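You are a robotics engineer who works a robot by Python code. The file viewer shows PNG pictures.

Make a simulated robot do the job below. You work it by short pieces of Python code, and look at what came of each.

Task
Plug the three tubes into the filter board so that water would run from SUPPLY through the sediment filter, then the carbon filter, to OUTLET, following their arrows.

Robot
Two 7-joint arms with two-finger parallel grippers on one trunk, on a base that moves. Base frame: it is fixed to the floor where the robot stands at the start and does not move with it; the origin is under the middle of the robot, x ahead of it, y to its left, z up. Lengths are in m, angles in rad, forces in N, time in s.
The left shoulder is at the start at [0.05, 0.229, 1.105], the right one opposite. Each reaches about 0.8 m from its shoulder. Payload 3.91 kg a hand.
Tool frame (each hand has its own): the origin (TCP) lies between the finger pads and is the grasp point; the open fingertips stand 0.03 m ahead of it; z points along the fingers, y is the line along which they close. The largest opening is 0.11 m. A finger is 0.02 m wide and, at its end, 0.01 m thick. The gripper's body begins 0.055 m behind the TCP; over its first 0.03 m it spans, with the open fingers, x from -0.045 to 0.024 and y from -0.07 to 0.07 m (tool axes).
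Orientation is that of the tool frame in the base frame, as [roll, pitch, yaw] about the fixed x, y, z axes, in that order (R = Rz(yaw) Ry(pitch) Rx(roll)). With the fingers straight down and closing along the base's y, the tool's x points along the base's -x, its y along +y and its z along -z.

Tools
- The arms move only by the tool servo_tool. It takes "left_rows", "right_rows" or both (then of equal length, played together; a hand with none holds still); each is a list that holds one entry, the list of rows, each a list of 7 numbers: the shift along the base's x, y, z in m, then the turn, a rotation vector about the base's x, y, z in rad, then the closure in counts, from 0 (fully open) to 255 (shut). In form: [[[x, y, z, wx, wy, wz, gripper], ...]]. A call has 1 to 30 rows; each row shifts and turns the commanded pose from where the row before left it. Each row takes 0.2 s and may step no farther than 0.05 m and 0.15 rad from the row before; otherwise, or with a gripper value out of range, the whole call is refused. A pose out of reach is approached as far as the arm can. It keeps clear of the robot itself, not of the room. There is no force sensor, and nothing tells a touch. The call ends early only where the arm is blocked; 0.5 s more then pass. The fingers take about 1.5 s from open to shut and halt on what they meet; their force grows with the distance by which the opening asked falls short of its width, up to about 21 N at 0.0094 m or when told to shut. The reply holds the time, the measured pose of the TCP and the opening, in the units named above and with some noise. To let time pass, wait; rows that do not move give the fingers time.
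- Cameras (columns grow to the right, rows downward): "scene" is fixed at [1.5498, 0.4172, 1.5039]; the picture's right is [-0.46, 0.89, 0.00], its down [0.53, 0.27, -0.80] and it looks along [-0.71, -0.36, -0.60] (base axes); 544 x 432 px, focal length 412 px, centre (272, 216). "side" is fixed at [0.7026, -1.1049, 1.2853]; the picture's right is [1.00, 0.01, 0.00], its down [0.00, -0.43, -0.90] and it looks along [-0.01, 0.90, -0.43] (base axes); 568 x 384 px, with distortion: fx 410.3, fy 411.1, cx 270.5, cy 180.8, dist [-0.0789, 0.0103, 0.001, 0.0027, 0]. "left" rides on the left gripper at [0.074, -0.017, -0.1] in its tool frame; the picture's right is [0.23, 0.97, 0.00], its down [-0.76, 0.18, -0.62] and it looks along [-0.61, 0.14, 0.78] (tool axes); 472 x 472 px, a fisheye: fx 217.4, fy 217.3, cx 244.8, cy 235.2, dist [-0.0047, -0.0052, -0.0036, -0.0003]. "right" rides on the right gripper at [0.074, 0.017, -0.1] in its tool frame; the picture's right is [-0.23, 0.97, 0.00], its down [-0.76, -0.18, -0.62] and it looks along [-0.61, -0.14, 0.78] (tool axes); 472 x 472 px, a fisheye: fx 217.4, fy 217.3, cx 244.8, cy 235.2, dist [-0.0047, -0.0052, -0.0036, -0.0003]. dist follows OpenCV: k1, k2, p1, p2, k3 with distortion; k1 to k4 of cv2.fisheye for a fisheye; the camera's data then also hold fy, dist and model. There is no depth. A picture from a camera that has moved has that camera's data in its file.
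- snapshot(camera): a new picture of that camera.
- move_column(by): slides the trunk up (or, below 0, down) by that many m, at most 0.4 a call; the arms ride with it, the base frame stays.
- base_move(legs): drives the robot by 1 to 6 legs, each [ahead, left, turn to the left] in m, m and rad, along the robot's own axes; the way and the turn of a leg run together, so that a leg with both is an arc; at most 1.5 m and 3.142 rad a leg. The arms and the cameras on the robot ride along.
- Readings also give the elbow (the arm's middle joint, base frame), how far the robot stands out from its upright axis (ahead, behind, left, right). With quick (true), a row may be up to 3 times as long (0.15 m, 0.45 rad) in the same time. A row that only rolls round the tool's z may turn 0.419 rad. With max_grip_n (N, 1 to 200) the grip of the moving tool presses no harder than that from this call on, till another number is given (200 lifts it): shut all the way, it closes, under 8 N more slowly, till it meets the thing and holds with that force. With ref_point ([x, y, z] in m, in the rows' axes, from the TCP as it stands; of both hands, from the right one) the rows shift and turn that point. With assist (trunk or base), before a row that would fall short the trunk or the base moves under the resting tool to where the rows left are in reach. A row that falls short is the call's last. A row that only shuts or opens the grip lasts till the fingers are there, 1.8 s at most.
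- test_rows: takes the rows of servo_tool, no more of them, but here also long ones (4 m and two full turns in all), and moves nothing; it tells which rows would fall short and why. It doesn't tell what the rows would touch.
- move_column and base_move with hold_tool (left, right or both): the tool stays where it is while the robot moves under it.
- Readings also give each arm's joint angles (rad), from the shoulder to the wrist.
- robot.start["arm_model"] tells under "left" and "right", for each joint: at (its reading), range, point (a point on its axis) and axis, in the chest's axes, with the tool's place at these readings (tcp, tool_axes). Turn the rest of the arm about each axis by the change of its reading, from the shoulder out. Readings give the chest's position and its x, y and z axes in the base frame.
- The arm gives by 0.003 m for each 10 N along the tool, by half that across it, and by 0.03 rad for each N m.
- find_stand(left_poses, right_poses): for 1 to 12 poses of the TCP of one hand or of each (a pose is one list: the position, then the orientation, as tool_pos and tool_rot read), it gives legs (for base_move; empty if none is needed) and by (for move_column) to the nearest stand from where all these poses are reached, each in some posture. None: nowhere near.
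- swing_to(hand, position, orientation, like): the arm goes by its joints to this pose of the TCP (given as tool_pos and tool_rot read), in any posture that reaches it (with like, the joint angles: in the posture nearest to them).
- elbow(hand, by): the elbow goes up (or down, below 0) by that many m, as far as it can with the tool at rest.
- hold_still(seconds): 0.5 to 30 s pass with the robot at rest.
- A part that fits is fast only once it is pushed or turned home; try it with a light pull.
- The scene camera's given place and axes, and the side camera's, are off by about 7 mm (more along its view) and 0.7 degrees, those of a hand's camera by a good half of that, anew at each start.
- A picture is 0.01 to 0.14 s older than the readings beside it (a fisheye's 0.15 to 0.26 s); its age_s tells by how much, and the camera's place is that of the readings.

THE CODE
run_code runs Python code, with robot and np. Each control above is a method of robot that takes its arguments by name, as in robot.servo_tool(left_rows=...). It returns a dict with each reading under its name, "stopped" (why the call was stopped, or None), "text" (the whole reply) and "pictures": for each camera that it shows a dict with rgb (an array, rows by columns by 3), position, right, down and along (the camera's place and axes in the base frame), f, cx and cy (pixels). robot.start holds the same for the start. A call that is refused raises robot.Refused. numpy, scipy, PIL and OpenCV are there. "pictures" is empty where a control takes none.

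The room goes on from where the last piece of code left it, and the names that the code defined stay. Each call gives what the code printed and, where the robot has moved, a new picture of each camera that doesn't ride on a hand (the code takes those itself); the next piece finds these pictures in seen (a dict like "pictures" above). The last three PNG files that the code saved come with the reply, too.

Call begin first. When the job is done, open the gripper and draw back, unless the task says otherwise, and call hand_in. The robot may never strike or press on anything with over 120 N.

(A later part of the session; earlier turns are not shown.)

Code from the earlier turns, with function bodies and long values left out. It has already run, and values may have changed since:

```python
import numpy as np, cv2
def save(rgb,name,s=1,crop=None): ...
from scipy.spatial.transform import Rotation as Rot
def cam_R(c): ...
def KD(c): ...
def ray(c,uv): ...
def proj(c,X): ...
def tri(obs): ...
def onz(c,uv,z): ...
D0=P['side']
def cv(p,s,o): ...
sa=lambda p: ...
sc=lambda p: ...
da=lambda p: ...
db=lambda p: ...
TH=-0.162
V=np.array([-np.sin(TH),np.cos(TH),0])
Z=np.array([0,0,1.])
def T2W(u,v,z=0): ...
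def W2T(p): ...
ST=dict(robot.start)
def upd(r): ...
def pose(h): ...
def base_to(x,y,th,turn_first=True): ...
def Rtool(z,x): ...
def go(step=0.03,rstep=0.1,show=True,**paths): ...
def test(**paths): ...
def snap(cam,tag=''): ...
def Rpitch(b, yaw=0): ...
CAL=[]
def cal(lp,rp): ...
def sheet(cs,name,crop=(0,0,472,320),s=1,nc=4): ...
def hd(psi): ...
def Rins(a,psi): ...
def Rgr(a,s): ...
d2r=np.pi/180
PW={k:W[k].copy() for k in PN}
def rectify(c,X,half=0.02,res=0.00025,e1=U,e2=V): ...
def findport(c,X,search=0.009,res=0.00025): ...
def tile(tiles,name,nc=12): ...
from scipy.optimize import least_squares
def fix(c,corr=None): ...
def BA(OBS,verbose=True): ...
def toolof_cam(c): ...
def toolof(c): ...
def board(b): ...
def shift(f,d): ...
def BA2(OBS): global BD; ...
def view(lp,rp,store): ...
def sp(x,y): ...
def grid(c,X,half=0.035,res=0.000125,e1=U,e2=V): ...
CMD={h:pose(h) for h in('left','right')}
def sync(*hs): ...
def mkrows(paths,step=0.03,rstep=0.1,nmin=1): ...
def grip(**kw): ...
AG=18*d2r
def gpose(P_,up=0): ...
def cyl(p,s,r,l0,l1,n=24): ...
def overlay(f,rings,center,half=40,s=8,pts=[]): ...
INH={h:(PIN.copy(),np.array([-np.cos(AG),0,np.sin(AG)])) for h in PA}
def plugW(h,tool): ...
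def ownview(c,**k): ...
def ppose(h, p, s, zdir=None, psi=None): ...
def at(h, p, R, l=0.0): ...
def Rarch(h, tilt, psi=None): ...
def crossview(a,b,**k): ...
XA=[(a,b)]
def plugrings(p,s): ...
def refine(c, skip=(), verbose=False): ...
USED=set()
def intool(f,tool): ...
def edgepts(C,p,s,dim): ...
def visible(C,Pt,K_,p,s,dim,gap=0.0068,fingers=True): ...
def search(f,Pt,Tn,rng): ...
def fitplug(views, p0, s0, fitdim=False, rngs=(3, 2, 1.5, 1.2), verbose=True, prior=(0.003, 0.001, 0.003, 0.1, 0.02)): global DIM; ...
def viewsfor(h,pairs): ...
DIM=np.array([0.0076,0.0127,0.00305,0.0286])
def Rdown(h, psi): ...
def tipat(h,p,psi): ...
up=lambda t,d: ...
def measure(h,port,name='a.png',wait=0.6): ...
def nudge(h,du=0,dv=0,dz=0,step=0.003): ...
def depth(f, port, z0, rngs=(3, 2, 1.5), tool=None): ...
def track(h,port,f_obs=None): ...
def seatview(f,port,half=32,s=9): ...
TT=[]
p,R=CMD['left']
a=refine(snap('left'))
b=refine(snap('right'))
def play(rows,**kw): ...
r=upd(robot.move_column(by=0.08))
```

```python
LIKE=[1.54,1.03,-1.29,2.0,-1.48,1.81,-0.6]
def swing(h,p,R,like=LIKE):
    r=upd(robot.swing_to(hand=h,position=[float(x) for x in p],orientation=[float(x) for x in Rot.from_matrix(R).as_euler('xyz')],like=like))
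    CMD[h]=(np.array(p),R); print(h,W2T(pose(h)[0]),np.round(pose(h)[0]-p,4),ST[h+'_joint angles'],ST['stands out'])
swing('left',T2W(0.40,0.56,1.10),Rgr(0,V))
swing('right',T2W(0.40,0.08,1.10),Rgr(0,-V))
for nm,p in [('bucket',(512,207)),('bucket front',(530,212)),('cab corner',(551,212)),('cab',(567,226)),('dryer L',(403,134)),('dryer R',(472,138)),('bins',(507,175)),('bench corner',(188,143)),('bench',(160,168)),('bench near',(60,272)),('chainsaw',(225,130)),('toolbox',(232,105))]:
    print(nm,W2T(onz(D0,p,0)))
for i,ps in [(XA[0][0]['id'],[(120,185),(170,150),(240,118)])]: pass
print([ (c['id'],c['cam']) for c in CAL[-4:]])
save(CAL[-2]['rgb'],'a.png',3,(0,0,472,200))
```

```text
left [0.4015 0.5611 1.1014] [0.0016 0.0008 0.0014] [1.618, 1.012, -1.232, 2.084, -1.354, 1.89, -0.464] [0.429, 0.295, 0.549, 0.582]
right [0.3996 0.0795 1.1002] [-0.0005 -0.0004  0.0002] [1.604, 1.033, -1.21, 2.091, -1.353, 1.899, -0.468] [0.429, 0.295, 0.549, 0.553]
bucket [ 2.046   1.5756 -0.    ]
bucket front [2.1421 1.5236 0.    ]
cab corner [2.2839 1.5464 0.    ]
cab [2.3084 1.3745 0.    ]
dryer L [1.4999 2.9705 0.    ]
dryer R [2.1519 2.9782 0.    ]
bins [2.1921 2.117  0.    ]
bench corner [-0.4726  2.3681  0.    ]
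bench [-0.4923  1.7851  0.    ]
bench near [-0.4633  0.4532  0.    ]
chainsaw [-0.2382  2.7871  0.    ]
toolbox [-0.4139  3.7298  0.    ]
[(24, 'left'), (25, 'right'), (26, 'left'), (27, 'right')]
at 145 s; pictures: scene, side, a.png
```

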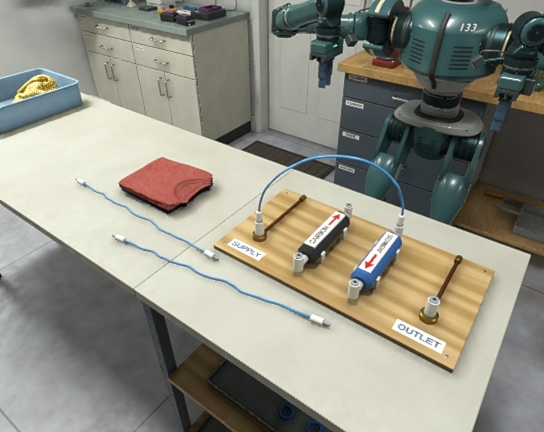

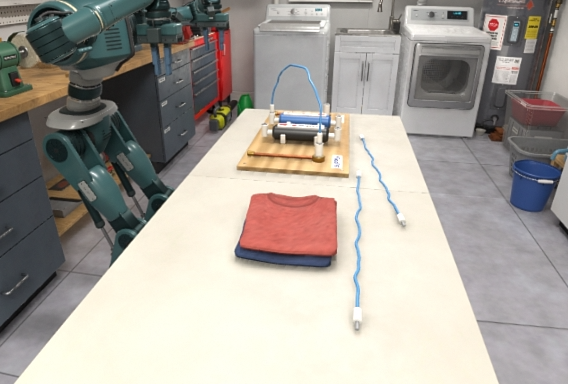

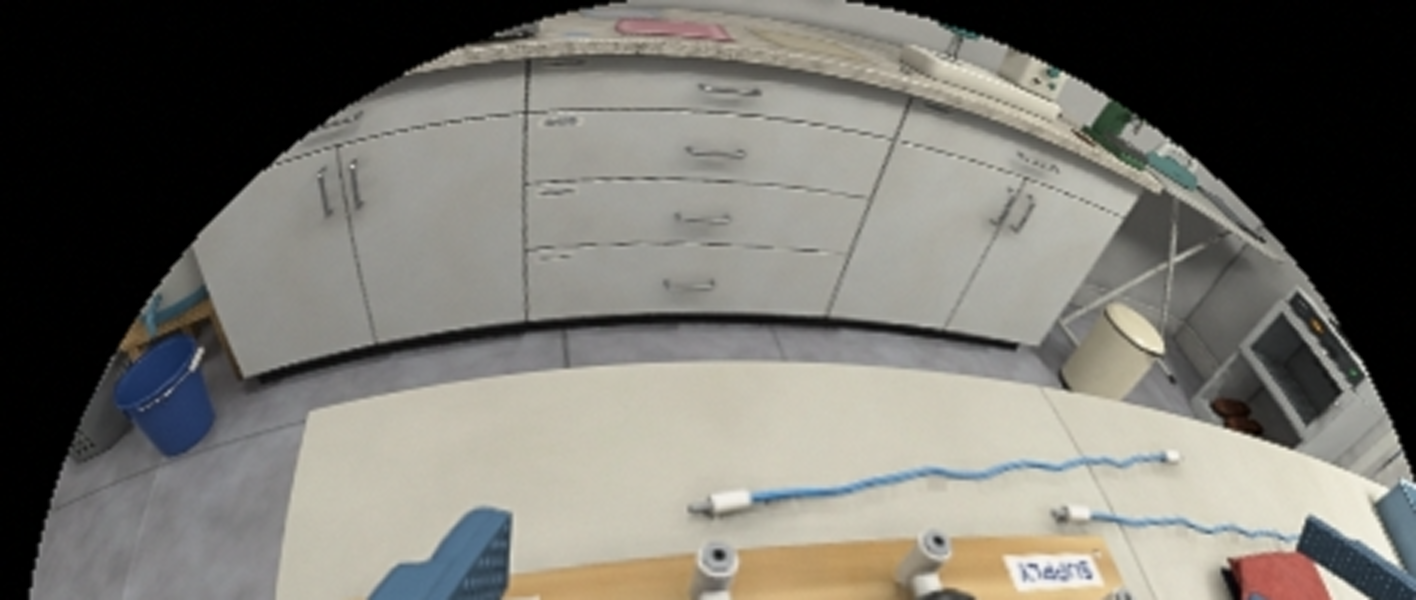

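```python
f=fix(CAL[-2])
for p in[(262,382),(560,328),(830,323),(1015,349),(178,455),(1090,398)]: print(W2T(onz(f,cv(p,3,(0,0)),0)))
def base_T(u,v,psi,turn_first=True):
    p=T2W(u,v); r=base_to(p[0],p[1],TH+psi,turn_first); sync()
    b=ST['robot x, y, heading']; print('base',W2T(np.array([b[0],b[1],0])),round(b[2]-TH,3),r['stopped'],r['text'][:80].split('\n')[0])
base_T(0.06,1.45,0)
base_T(0.8,1.5,0)
```

```text
[2.2804 1.3646 0.    ]
[2.2712 0.4556 0.    ]
[ 2.2841 -0.3726  0.    ]
[ 2.2669 -1.1198  0.    ]
[2.0642 1.6079 0.    ]
[ 2.0511 -1.3734  0.    ]
base [0.0807 1.4634 0.    ] -0.031 None time: 155.2
base [0.7643 1.4969 0.    ] -0.021 None time: 159.4
at 159 s; pictures: scene, side
```

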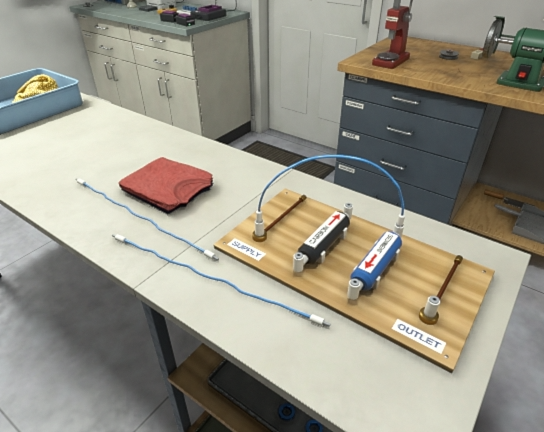

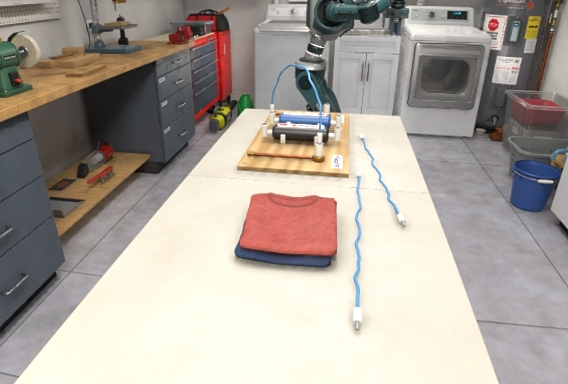

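```python
r=upd(robot.base_move(legs=[[0,0,-3.1]]));print(r['stopped'],ST['robot x, y, heading'])
base_T(1.6,1.45,np.pi)
base_T(1.6,0.8,np.pi)
base_T(1.56,0.14,np.pi)
```

```text
None [0.9911, 1.3493, 2.992]
base [1.6    1.4484 0.    ] 3.137 None time: 171.9
base [1.5881 0.7999 0.    ] 3.122 None time: 178.2
base [1.5592 0.1411 0.    ] 3.137 None time: 184.6
at 185 s; pictures: scene, side
```

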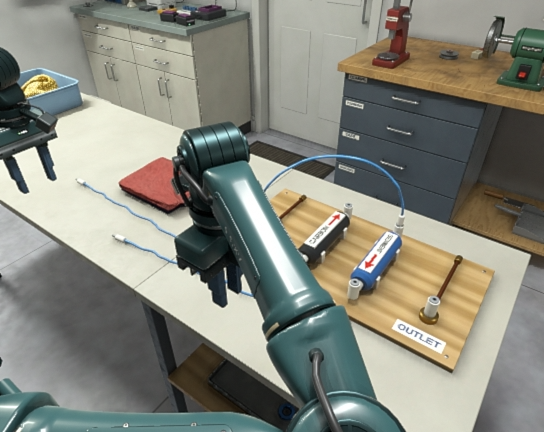

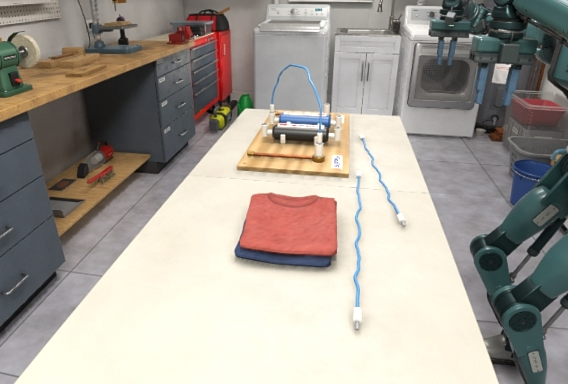

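```python
base_T(1.42,0.135,np.pi)
upd(robot.move_column(by=-0.08));sync()
grip(left=0.04,right=0.04)
PC={'left':(T2W(1.037,-0.132,0.808),T2W(0.12,-1)),'right':(T2W(0.962,0.412,0.808),T2W(-0.12,1))}
go(**{h:[gpose(PC[h],0.15),gpose(PC[h],0.06)] for h in PC})
upd(robot.hold_still(seconds=0.6))
a=fix(snap('left'));b=fix(snap('right'))
tile([grid(a,PC['left'][0],0.045),grid(b,PC['right'][0],0.045)],'a.png',2)
sheet([a,b],'b.png',(0,0,472,320),2,2)
```

```text
base [1.4197 0.1314 0.    ] 3.142 None time: 186.2
{'left': 0.0396, 'right': 0.0404}
left T [ 1.0352 -0.1219  0.8946] err mm [-0.5  0.9  1.2] rot [ 0.    -0.002  0.   ] q [ 1.73  0.9  -1.83  2.08 -1.64  1.7  -0.29] open 0.0396
right T [0.9665 0.403  0.8936] err mm [ 3.3 -0.4  0.2] rot [ 0.007 -0.005 -0.001] q [ 1.63  0.86 -1.73  1.86 -1.76  1.7  -0.7 ] open 0.0404
at 191 s; pictures: scene, side, a.png, b.png
```

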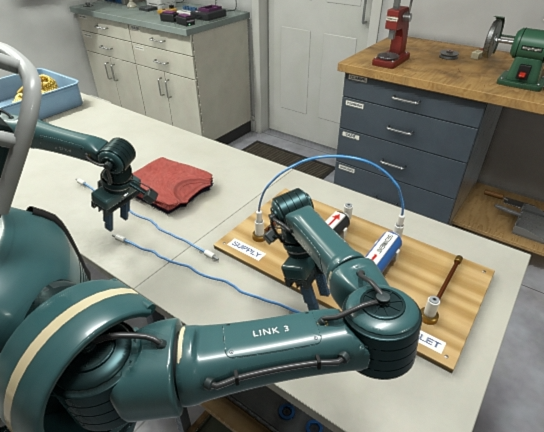

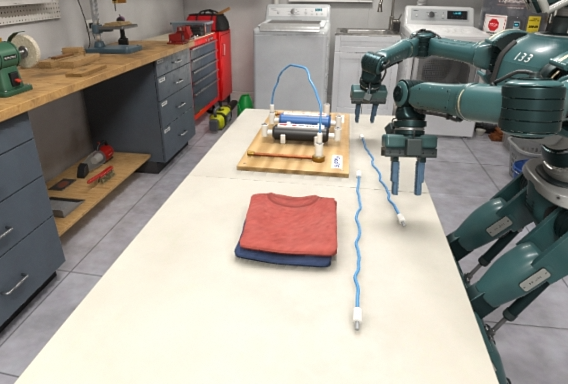

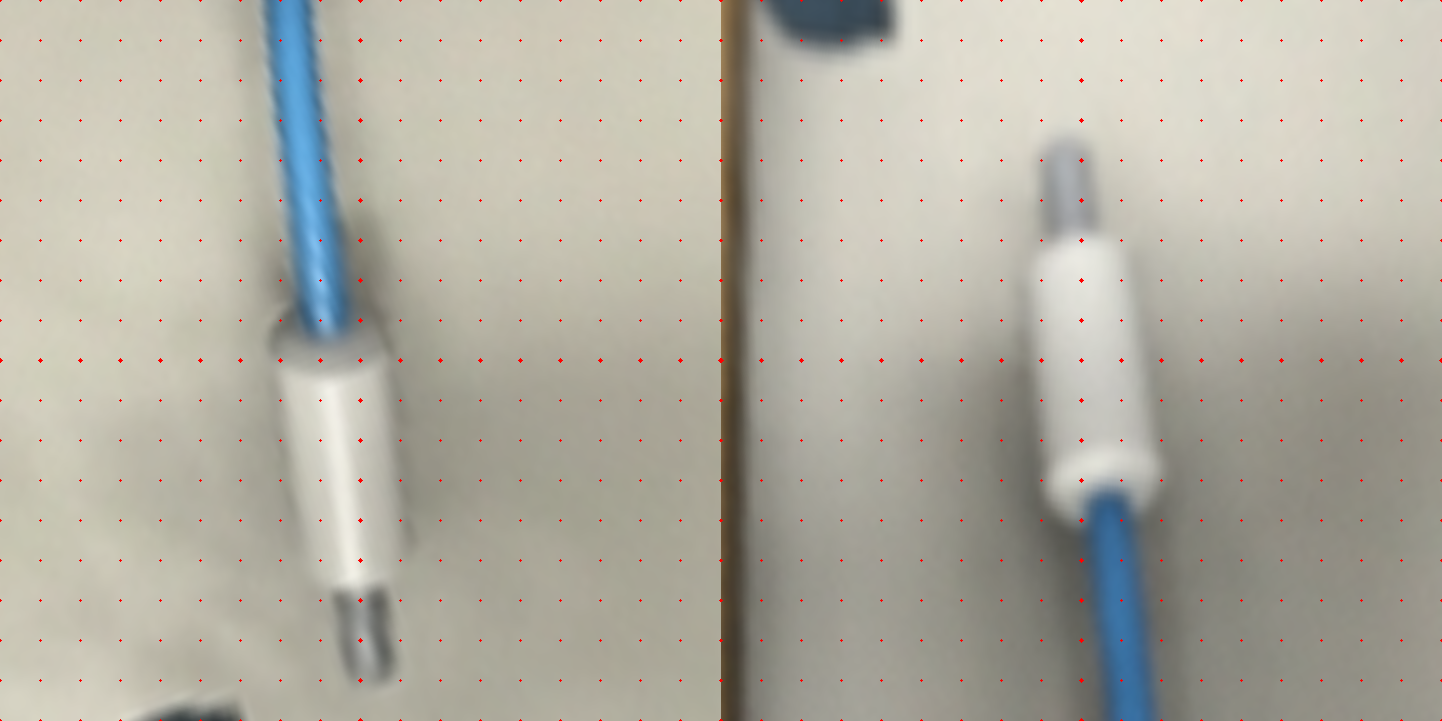

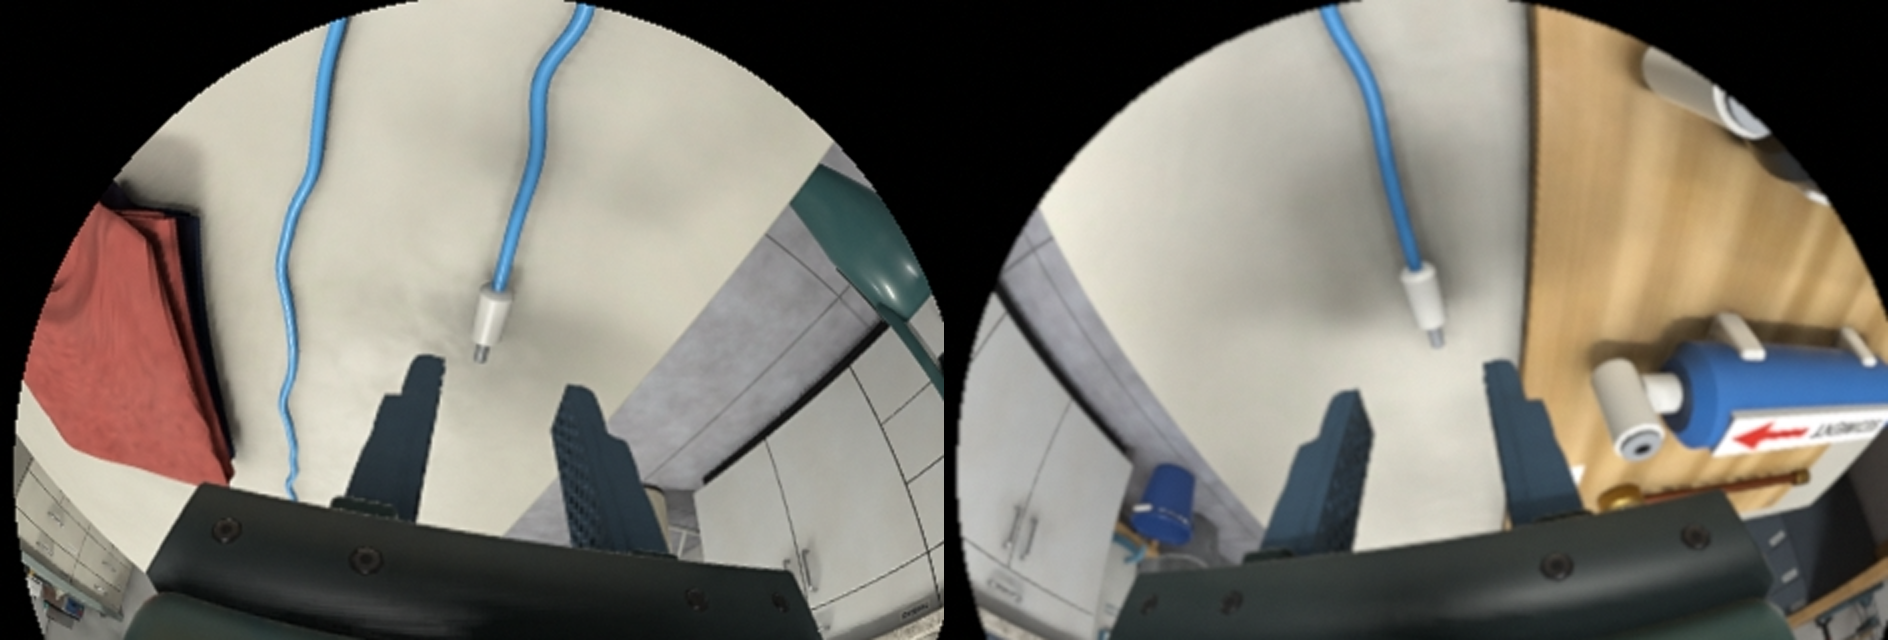

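```python
PC={'left':(T2W(1.0345,-0.1418,0.808),T2W(0.127,-1)),'right':(T2W(0.9634,0.4091,0.808),T2W(-0.115,1))}
def fitlying(views,p0,s0):
    s0=s0/np.linalg.norm(s0);e=np.cross(Z,s0)
    def unpack(x): s=s0+x[3]*e;return p0+x[:3],s/np.linalg.norm(s)
    x=np.zeros(4+2*len(views))
    for rng in(2.5,1.5,1.2):
        p,s=unpack(x);M=[]
        for i,f in enumerate(views):
            Pt,Tn,K_=edgepts(f['position'],p,s,DIM);vis=visible(f['position'],Pt,K_,p,s,DIM,fingers=False)
            g=dict(f);g['cx']=f['cx']+x[4+2*i];g['cy']=f['cy']+x[5+2*i]
            ee,n,ok=search(g,Pt,Tn,rng);f['spl']=g['spl'];M.append((ee,n,ok&vis))
        def res(x):
            p,s=unpack(x);out=[]
            for i,(f,(ee,n,ok)) in enumerate(zip(views,M)):
                uv=proj(f,edgepts(f['position'],p,s,DIM)[0])+x[4+2*i:6+2*i];out+=list((((uv-ee)*n).sum(1)/0.4)[ok])
            return np.r_[out,x[:4]/[0.003,0.003,0.0002,0.1],x[4:]/0.7]
        x=least_squares(res,x,x_scale=np.r_[[1e-3]*3,.02,[0.3]*(2*len(views))],loss='soft_l1').x
    p,s=unpack(x);print('plug',W2T(p),W2T(s),'shifts',np.round(x[4:],1));return p,s
def prep(PP):
    V_={h:[] for h in PP};E={h:[] for h in PP}
    for upz,dv in [(0.05,0),(0.035,0.012),(0.03,0),(0.045,-0.0),(0.025,0.004),(0.03,0)]:
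        t={}
        for h in PP:
            p,R=gpose(PP[h],upz);t[h]=(p+PP[h][1]*dv,R)
        go(show=False,**t);upd(robot.hold_still(seconds=0.5))
        for h in PP:
            f=fix(snap(h));V_[h].append(f);E[h].append(f['tool'][0]-CMD[h][0])
    ims=[]
    for h in PP:
        print(h,'offset',np.round(np.mean(E[h],0)*1e3,1),np.round(np.std(E[h],0)*1e3,1))
        CMD[h]=(CMD[h][0]+np.mean(E[h],0),CMD[h][1]);PP[h]=fitlying(V_[h],*PP[h])
        ims+=[overlay(V_[h][i],plugrings(*PP[h]),PP[h][0],half=32,s=7) for i in(1,5)]
    tile(ims,'a.png',4)
prep(PC)
```

```text
left offset [ 2.3  0.2 -0.6] [1.  0.3 0.7]
plug [ 1.0346 -0.1408  0.8081] [ 0.1167 -0.9932  0.    ] shifts [-0.2  0.6  0.3  0.1 -0.4  0.5  0.3  0.3  0.2  0.3 -0.4  0.5]
right offset [ 1.4  0.3 -1.7] [1.1 0.3 0.7]
plug [0.9632 0.411  0.8055] [-0.1248  0.9922  0.    ] shifts [-0.1 -0.6 -0.1 -0.  -0.   0.9 -0.7  0.2  0.4 -0.6  0.6 -0.1]
at 198 s; pictures: scene, side, a.png
```

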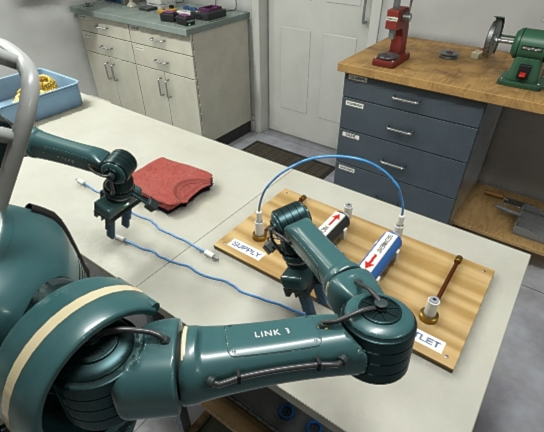

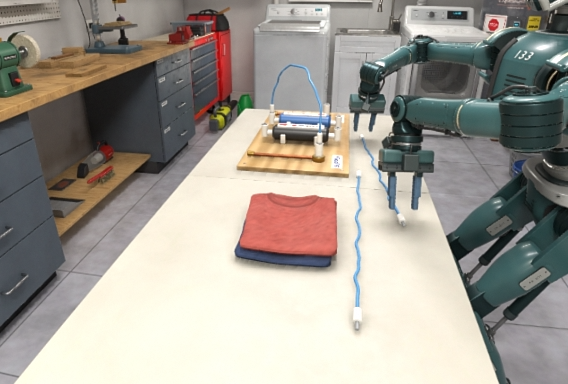

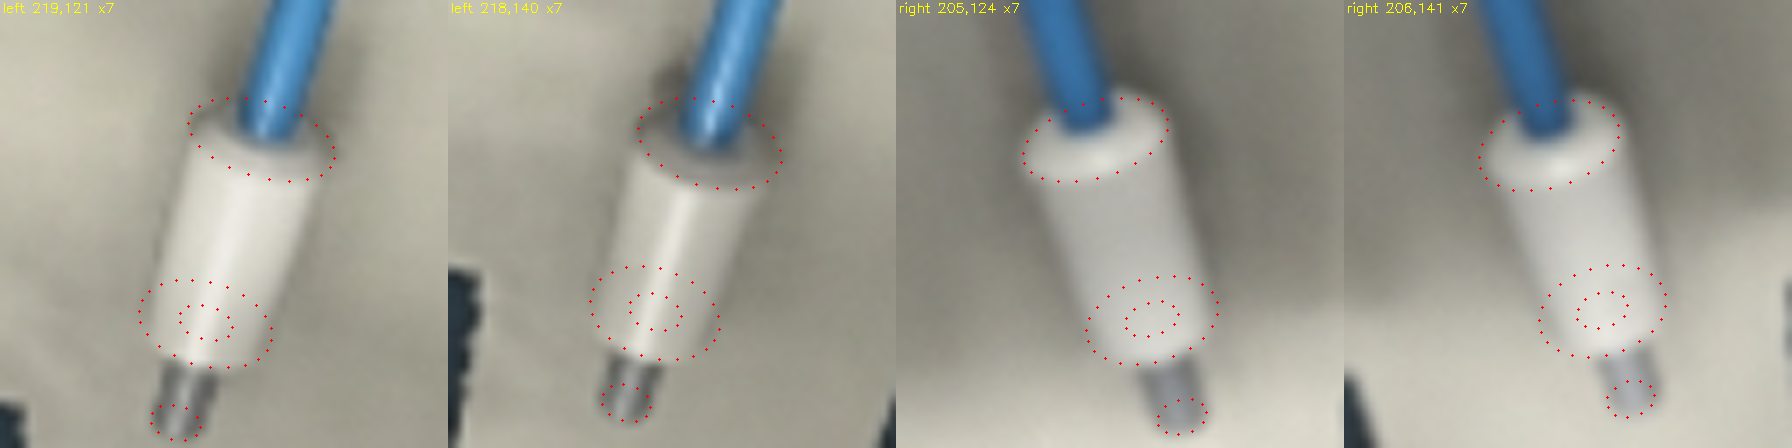

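```python
PC['left']=(T2W(1.0346,-0.1412,0.8074),PC['left'][1]);PC['right']=(T2W(0.9632,0.4106,0.8062),PC['right'][1])
PIN=np.array([-0.0015,0,0.0270])
INH0=(PIN.copy(),np.array([-np.cos(AG),0,np.sin(AG)]))
def pick(PP):
    for h in PP: INH[h]=(INH0[0].copy(),INH0[1].copy())
    go(step=0.01,show=False,**{h:gpose(PP[h],0.008) for h in PP})
    go(step=0.004,**{h:gpose(PP[h],0.0) for h in PP})
    upd(robot.hold_still(seconds=0.5))
    a0=snap('left');b0=snap('right')
    grip(left=0.019,right=0.019);grip(left=0,right=0)
    upd(robot.hold_still(seconds=0.7))
    a=snap('left');b=snap('right');print(ST['left_opening'],ST['right_opening'])
    tile([ownview(c,half=34,s=7) for c in(a0,b0,a,b)],'a.png',4)
pick(PC)
```

```text
left T [ 1.0294 -0.1296  0.8318] err mm [-3.7  2.6 -0.8] rot [ 0.001 -0.002  0.003] q [ 1.54  0.9  -1.84  2.02 -1.81  1.62 -0.3 ] open 0.0398
right T [0.9611 0.3998 0.832 ] err mm [-3.5 -0.6  0.6] rot [ 0.002 -0.002  0.   ] q [ 1.47  0.83 -1.72  1.8  -1.9   1.61 -0.69] open 0.0404
{'left': 0.0189, 'right': 0.0185}
{'left': 0.0138, 'right': 0.0135}
0.0138 0.0135
at 202 s; pictures: scene, side, a.png
```

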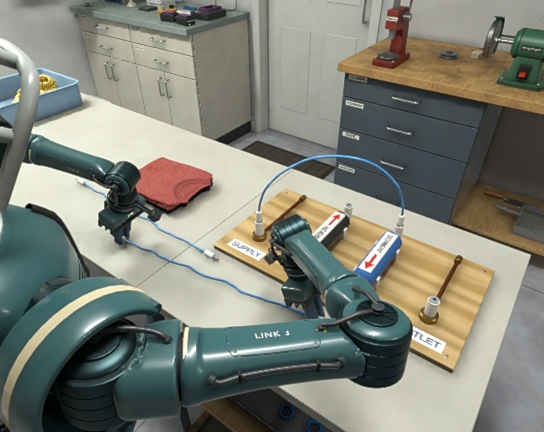

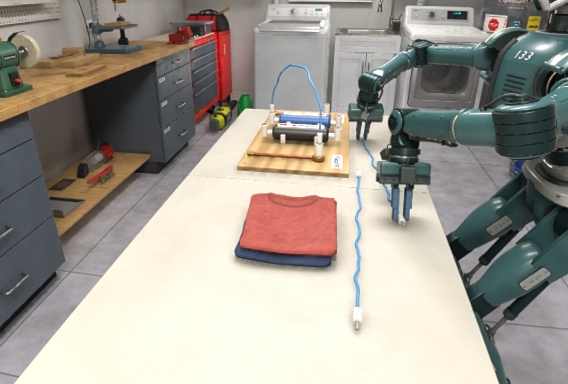

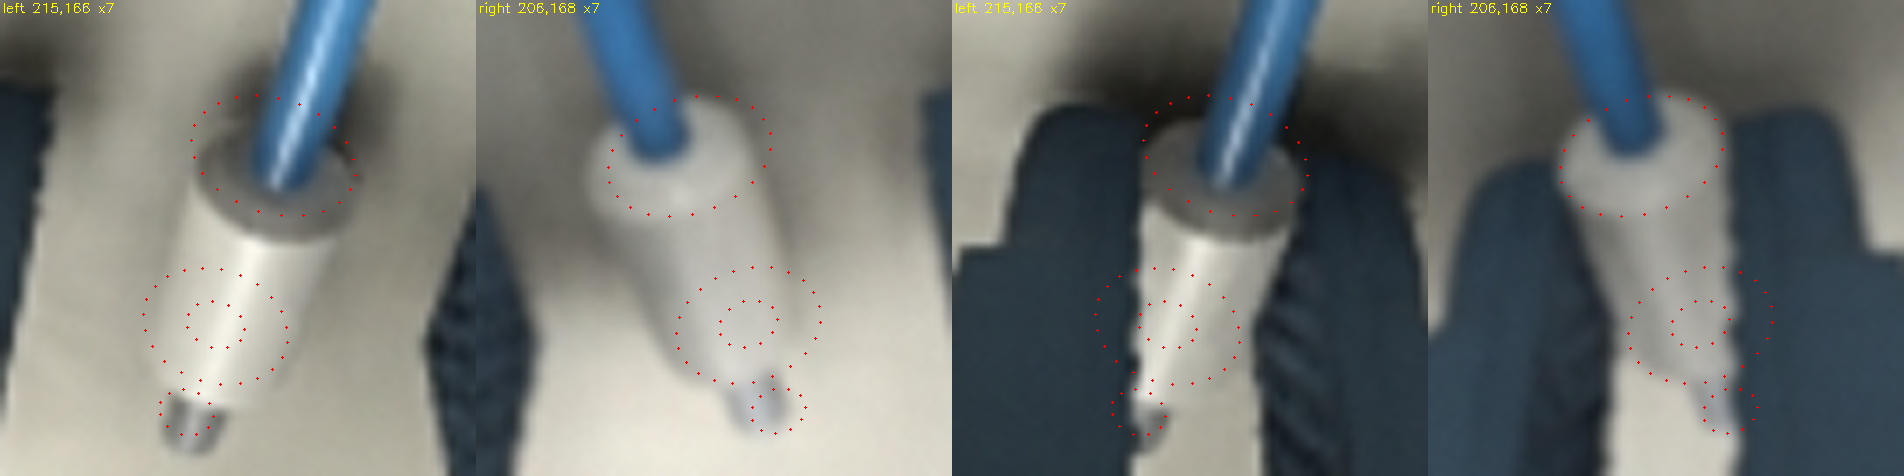

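```python
pl,pr_=97*d2r,-83*d2r
go(step=0.01,left=at('left',T2W(1.034,-0.136,0.86),Rarch('left',0,pl)),right=at('right',T2W(0.966,0.406,0.86),Rarch('right',0,pr_)))
go(step=0.02,rstep=0.08,left=[at('left',T2W(1.04,-0.118,0.97),Rarch('left',0.4,pl)),at('left',T2W(1.02,-0.10,1.02),Rarch('left',0.9,92*d2r)),at('left',T2W(0.98,-0.04,1.04),Rarch('left',np.pi/2,105*d2r))],
   right=[at('right',T2W(0.99,0.39,0.97),Rarch('right',0.4,pr_)),at('right',T2W(1.0,0.375,1.02),Rarch('right',0.9,-88*d2r)),at('right',T2W(0.98,0.31,1.04),Rarch('right',np.pi/2,-105*d2r))])
a=snap('left');b=snap('right')
tile([ownview(c,half=34,s=7) for c in(a,b)],'a.png',2)
```

```text
left T [ 1.0299 -0.1263  0.8862] err mm [-2.9  0.4  1. ] rot [ 0.001 -0.002 -0.002] q [ 1.63  0.91 -1.76  2.06 -1.7   1.73 -0.31] open 0.0138
right T [0.9663 0.3993 0.8876] err mm [-0.3  3.1  2.4] rot [-0.    -0.002  0.003] q [ 1.56  0.85 -1.66  1.85 -1.81  1.72 -0.7 ] open 0.0135
left T [ 0.9828 -0.0645  1.051 ] err mm [-3.7  0.4  1.2] rot [-0.004  0.001  0.006] q [ 1.34  1.36 -1.31  1.98 -0.56  0.77 -1.14] open 0.0138
right T [0.9848 0.3366 1.0506] err mm [-1.3  2.5  0.8] rot [-0.001  0.002  0.002] q [ 1.23  1.36 -1.18  1.97 -0.57  0.81 -1.13] open 0.0135
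at 209 s; pictures: scene, side, a.png
```

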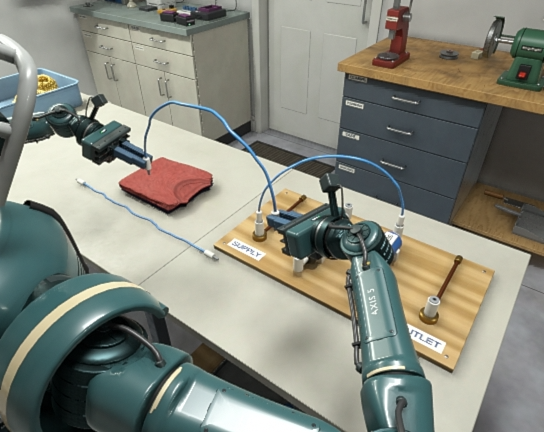

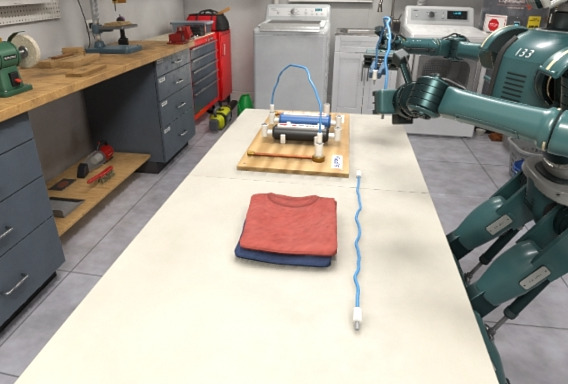

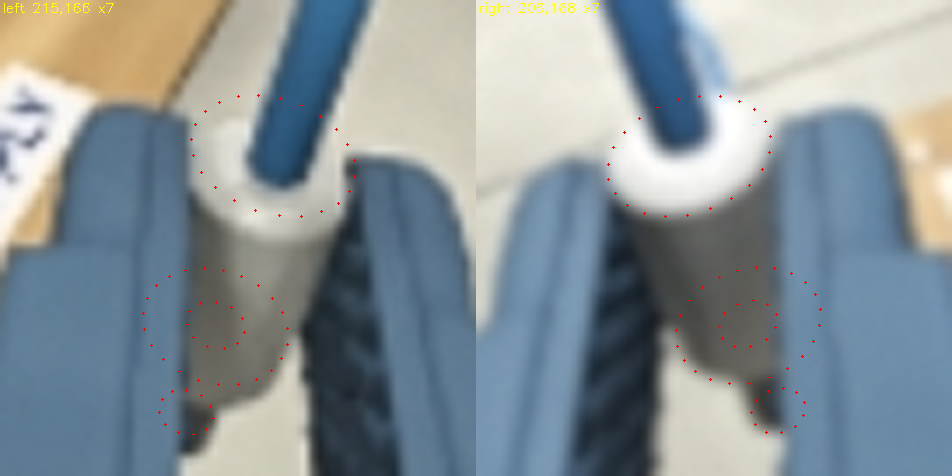

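```python
base_T(1.42,0.375,np.pi)
def crossmeasure(cfgs):
    prs=[];E={'left':[],'right':[]}
    for (pl,psl),(pr,psr) in cfgs:
        go(step=0.02,rstep=0.08,show=False,left=at('left',pl,Rarch('left',np.pi/2,psl*d2r)),right=at('right',pr,Rarch('right',np.pi/2,psr*d2r)))
        print(np.round(ST['left_joint angles'],2),np.round(ST['right_joint angles'],2))
        upd(robot.hold_still(seconds=0.7)); prs.append((refine(snap('left'),verbose=True),refine(snap('right'),verbose=True)))
        for h,f in zip(('left','right'),prs[-1]): E[h].append(f['tool'][0]-CMD[h][0])
    for h in E: print(h,np.round(np.array(E[h])*1e3,1).tolist()); CMD[h]=(CMD[h][0]+np.mean(E[h],0),CMD[h][1])
    return prs
prs=crossmeasure([((T2W(0.93,0.305,1.0),125),(T2W(0.93,0.445,1.0),-125)),((T2W(0.93,0.315,0.99),135),(T2W(0.93,0.435,0.96),-115)),((T2W(0.93,0.315,0.96),115),(T2W(0.93,0.435,0.99),-135))])
INH['left']=(INH0[0]+np.array([-0.0025,0,0.001]),INH0[1])
TT=[]
for h in('left','right'):
    p,s,t=fitplug(viewsfor(h,prs),*INH[h]);INH[h]=(p,s);TT+=t
tile(TT,'a.png',4)
```

```text
base [1.4209 0.3791 0.    ] 3.131 None time: 213.1
[ 1.57  1.08 -1.66  2.15 -2.09  0.26  0.48] [ 1.45  1.06 -1.53  2.14 -2.03  0.32  0.39]
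left ['c_in', 'c_out'] shift mm [-0.77 -0.54 -0.65] res [-0.1  -0.03  0.07  0.1 ]
right ['s_out'] shift mm [ 0.35 -0.73  0.04] res [-0.05 -0.01]
[ 1.23  1.02 -1.37  2.25 -2.63  0.55  0.92] [ 1.29  1.02 -1.49  2.   -1.2   0.28 -0.6 ]
left ['c_in'] shift mm [-0.44 -0.19  0.1 ] res [-0.03 -0.01]
right ['c_in', 's_out'] shift mm [ 0.19 -1.37  0.1 ] res [-0.12  0.16  0.04 -0.14]
[ 2.05  0.85 -2.41  2.01 -1.95 -0.26  0.43] [ 0.7   0.79 -0.72  2.25 -2.38  0.83  0.4 ]
left ['c_in', 'c_out', 's_out'] shift mm [-0.15  0.29 -0.67] res [-0.04 -0.08  0.07  0.04  0.01  0.1 ]
right ['s_out', 'outlet'] shift mm [-0.41 -0.3   0.35] res [-0.03  0.02  0.02 -0.06]
left [[-0.7, 0.0, 0.9], [0.5, -1.5, 1.0], [0.5, -0.5, -0.3]]
right [[-1.2, -3.1, 0.2], [0.3, -1.5, 0.2], [0.2, -0.8, -0.7]]
centre [-4.58  0.15 27.01] tip [-32.    -0.2   35.12] angle 16.5 -0.7 dim [ 7.6  12.7   3.05 28.6 ] shifts [-0.  -0.  -0.7 -1.1  0.   0.  -0.3 -0.8  0.   0.  -0.4 -1. ] n [18, 42, 18, 42, 15, 41]
centre [-0.85  0.27 25.83] tip [-28.09   0.44  34.56] angle 17.8 0.4 dim [ 7.6  12.7   3.05 28.6 ] shifts [ 0.  -0.   0.8 -0.3  0.   0.   0.9 -0.4 -0.   0.   1.  -0.3] n [24, 53, 24, 50, 23, 51]
at 221 s; pictures: scene, side, a.png
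```

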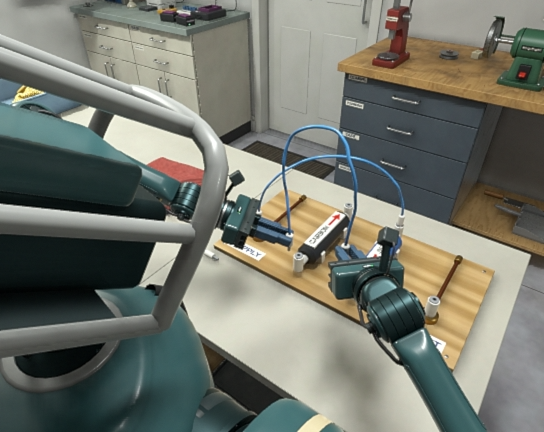

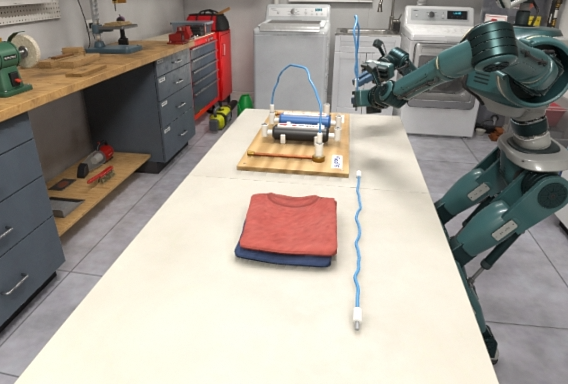

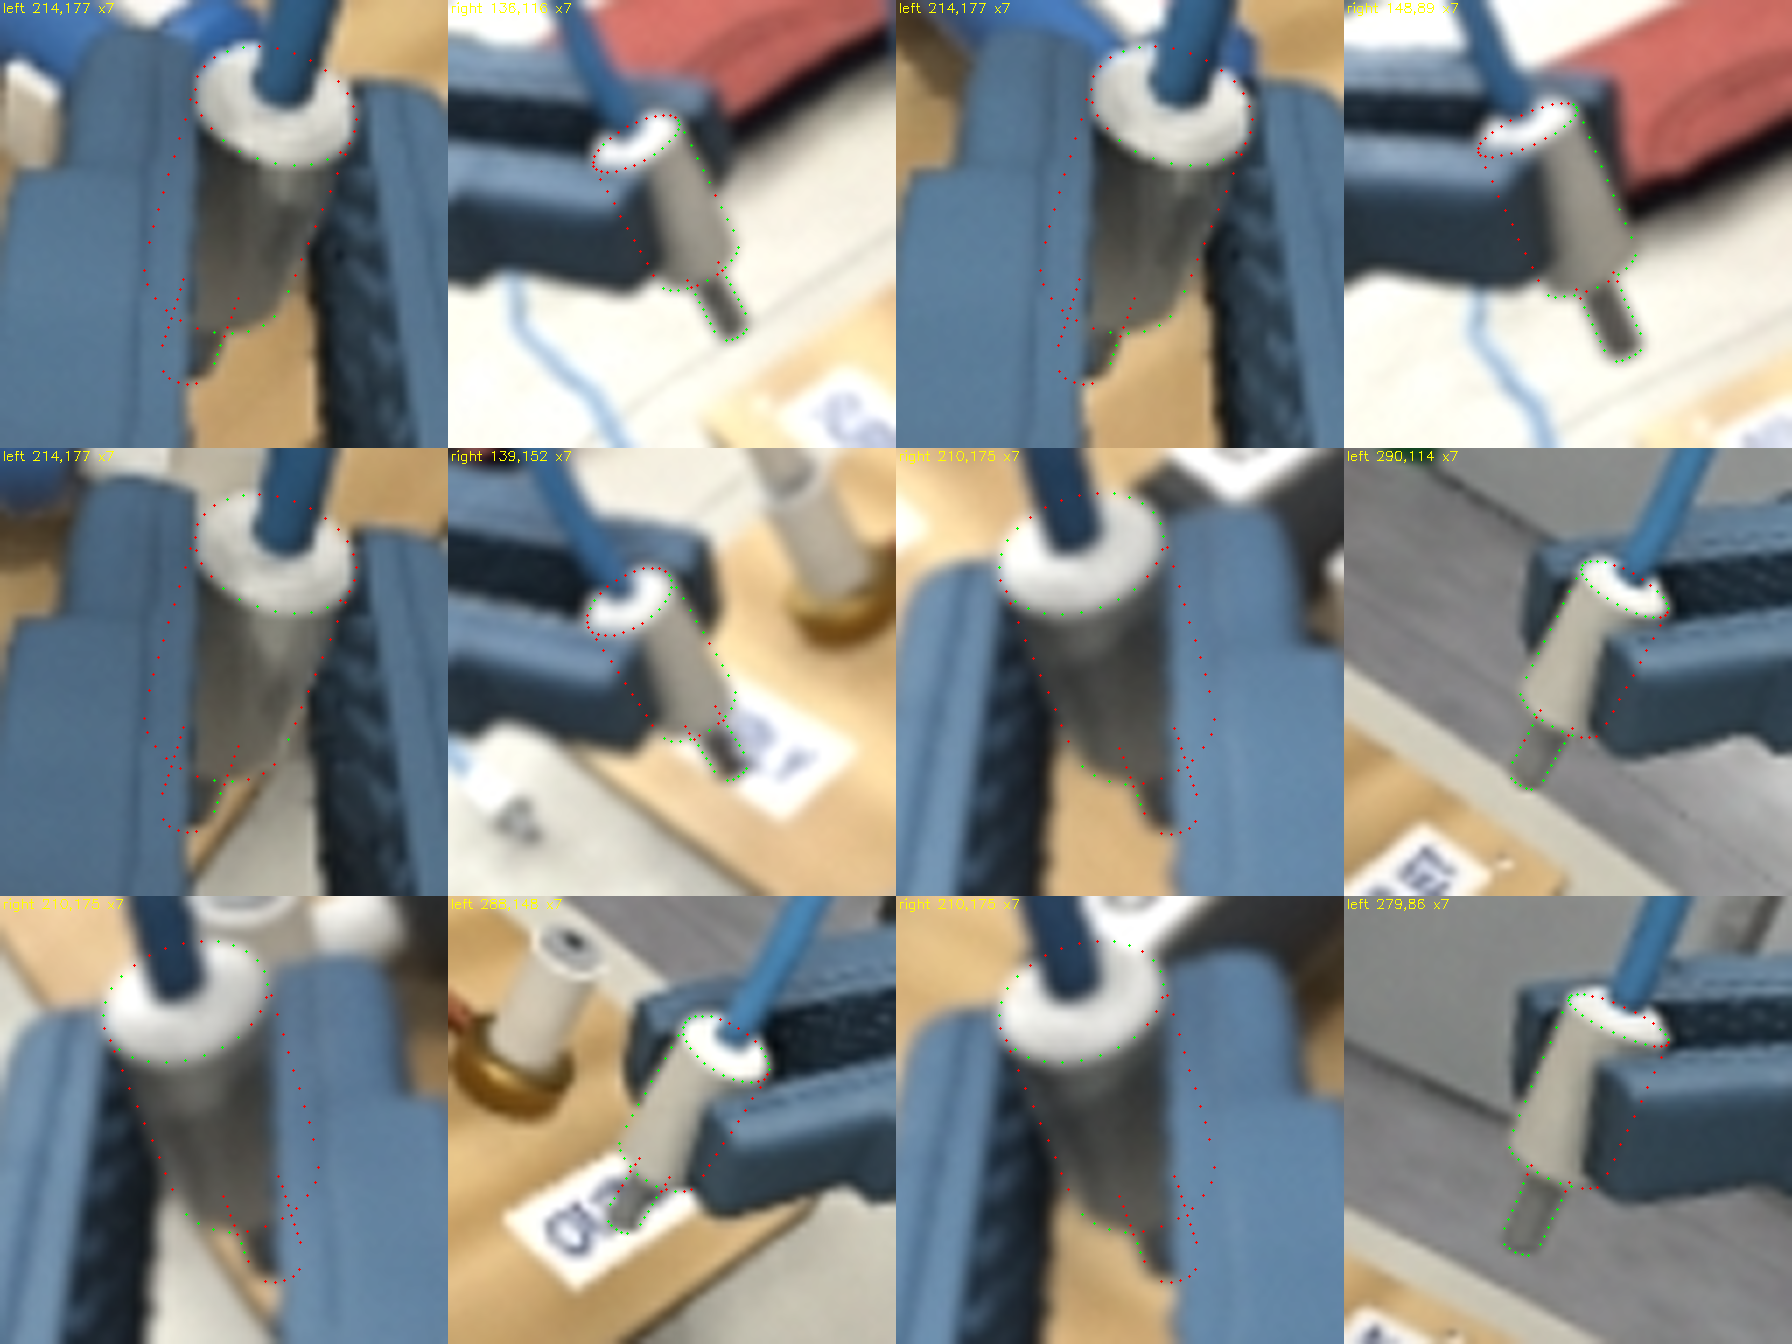

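```python
print(W2T(np.array(ST['left_elbow'])),W2T(np.array(ST['right_elbow'])))
tl=tipat('left',PW['c_in']+T2W(0.02,0,0.045),138*d2r);tr=tipat('right',PW['s_out']+Z*0.03,-132*d2r)
r=test(left=[up(tl,0.02),tl,tl],right=[up(tr,0.03),tr,up(tr,-0.055)])
if 'every row' in r['text']:
    go(step=0.015,rstep=0.06,left=[up(tl,0.02),tl],right=[up(tr,0.03),tr])
    go(step=0.008,right=tipat('right',PW['s_out']+Z*0.008,-132*d2r))
    print(W2T(np.array(ST['left_elbow'])),W2T(np.array(ST['right_elbow'])))
    m=measure('right','s_out')
    sheet([m[3],m[4]],'b.png',(0,0,472,320),2,2)
```

```text
[ 1.1727 -0.077   1.1828] [1.214  0.8151 0.9342]
every row is in reach
left T [0.918  0.2913 0.9564] err mm [ 1.9  2.1 -2. ] rot [-0.     0.007  0.001] q [ 0.94  0.93 -1.17  2.13 -2.73  0.53  0.83] open 0.0138
right T [0.8961 0.4642 0.9417] err mm [0.2 0.7 1.7] rot [0.002 0.001 0.002] q [ 0.71  0.79 -0.84  1.97 -2.17  0.56  0.09] open 0.0135
right T [0.8981 0.4633 0.9204] err mm [ 2.1 -0.5  2.4] rot [ 0.002 -0.     0.002] q [ 0.67  0.79 -0.84  1.96 -2.19  0.52  0.08] open 0.0135
[ 1.2022 -0.0925  0.988 ] [1.2198 0.8158 0.9288]
right ['c_in'] shift mm [ 0.85 -0.25 -0.07] res [-0.04  0.03]
left ['c_out', 's_out'] shift mm [-1.44 -0.19 -0.46] res [ 0.05 -0.04 -0.13  0.02]
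centre [-0.6   0.29 25.53] tip [-27.84   0.55  34.24] angle 17.7 0.5 dim [ 7.6  12.7   3.05 28.6 ] shifts [-0.  -0.   0.2 -0.4] n [26, 52]
tip-port (u,v,z) mm: fit [ 2.16 -0.02 10.83] own [ 2.08 -0.27 10.5 ] cmd [-0. -0.  8.] dir [-0.0019  0.0045 -1.    ]
at 225 s; pictures: scene, side, a.png, b.png
```

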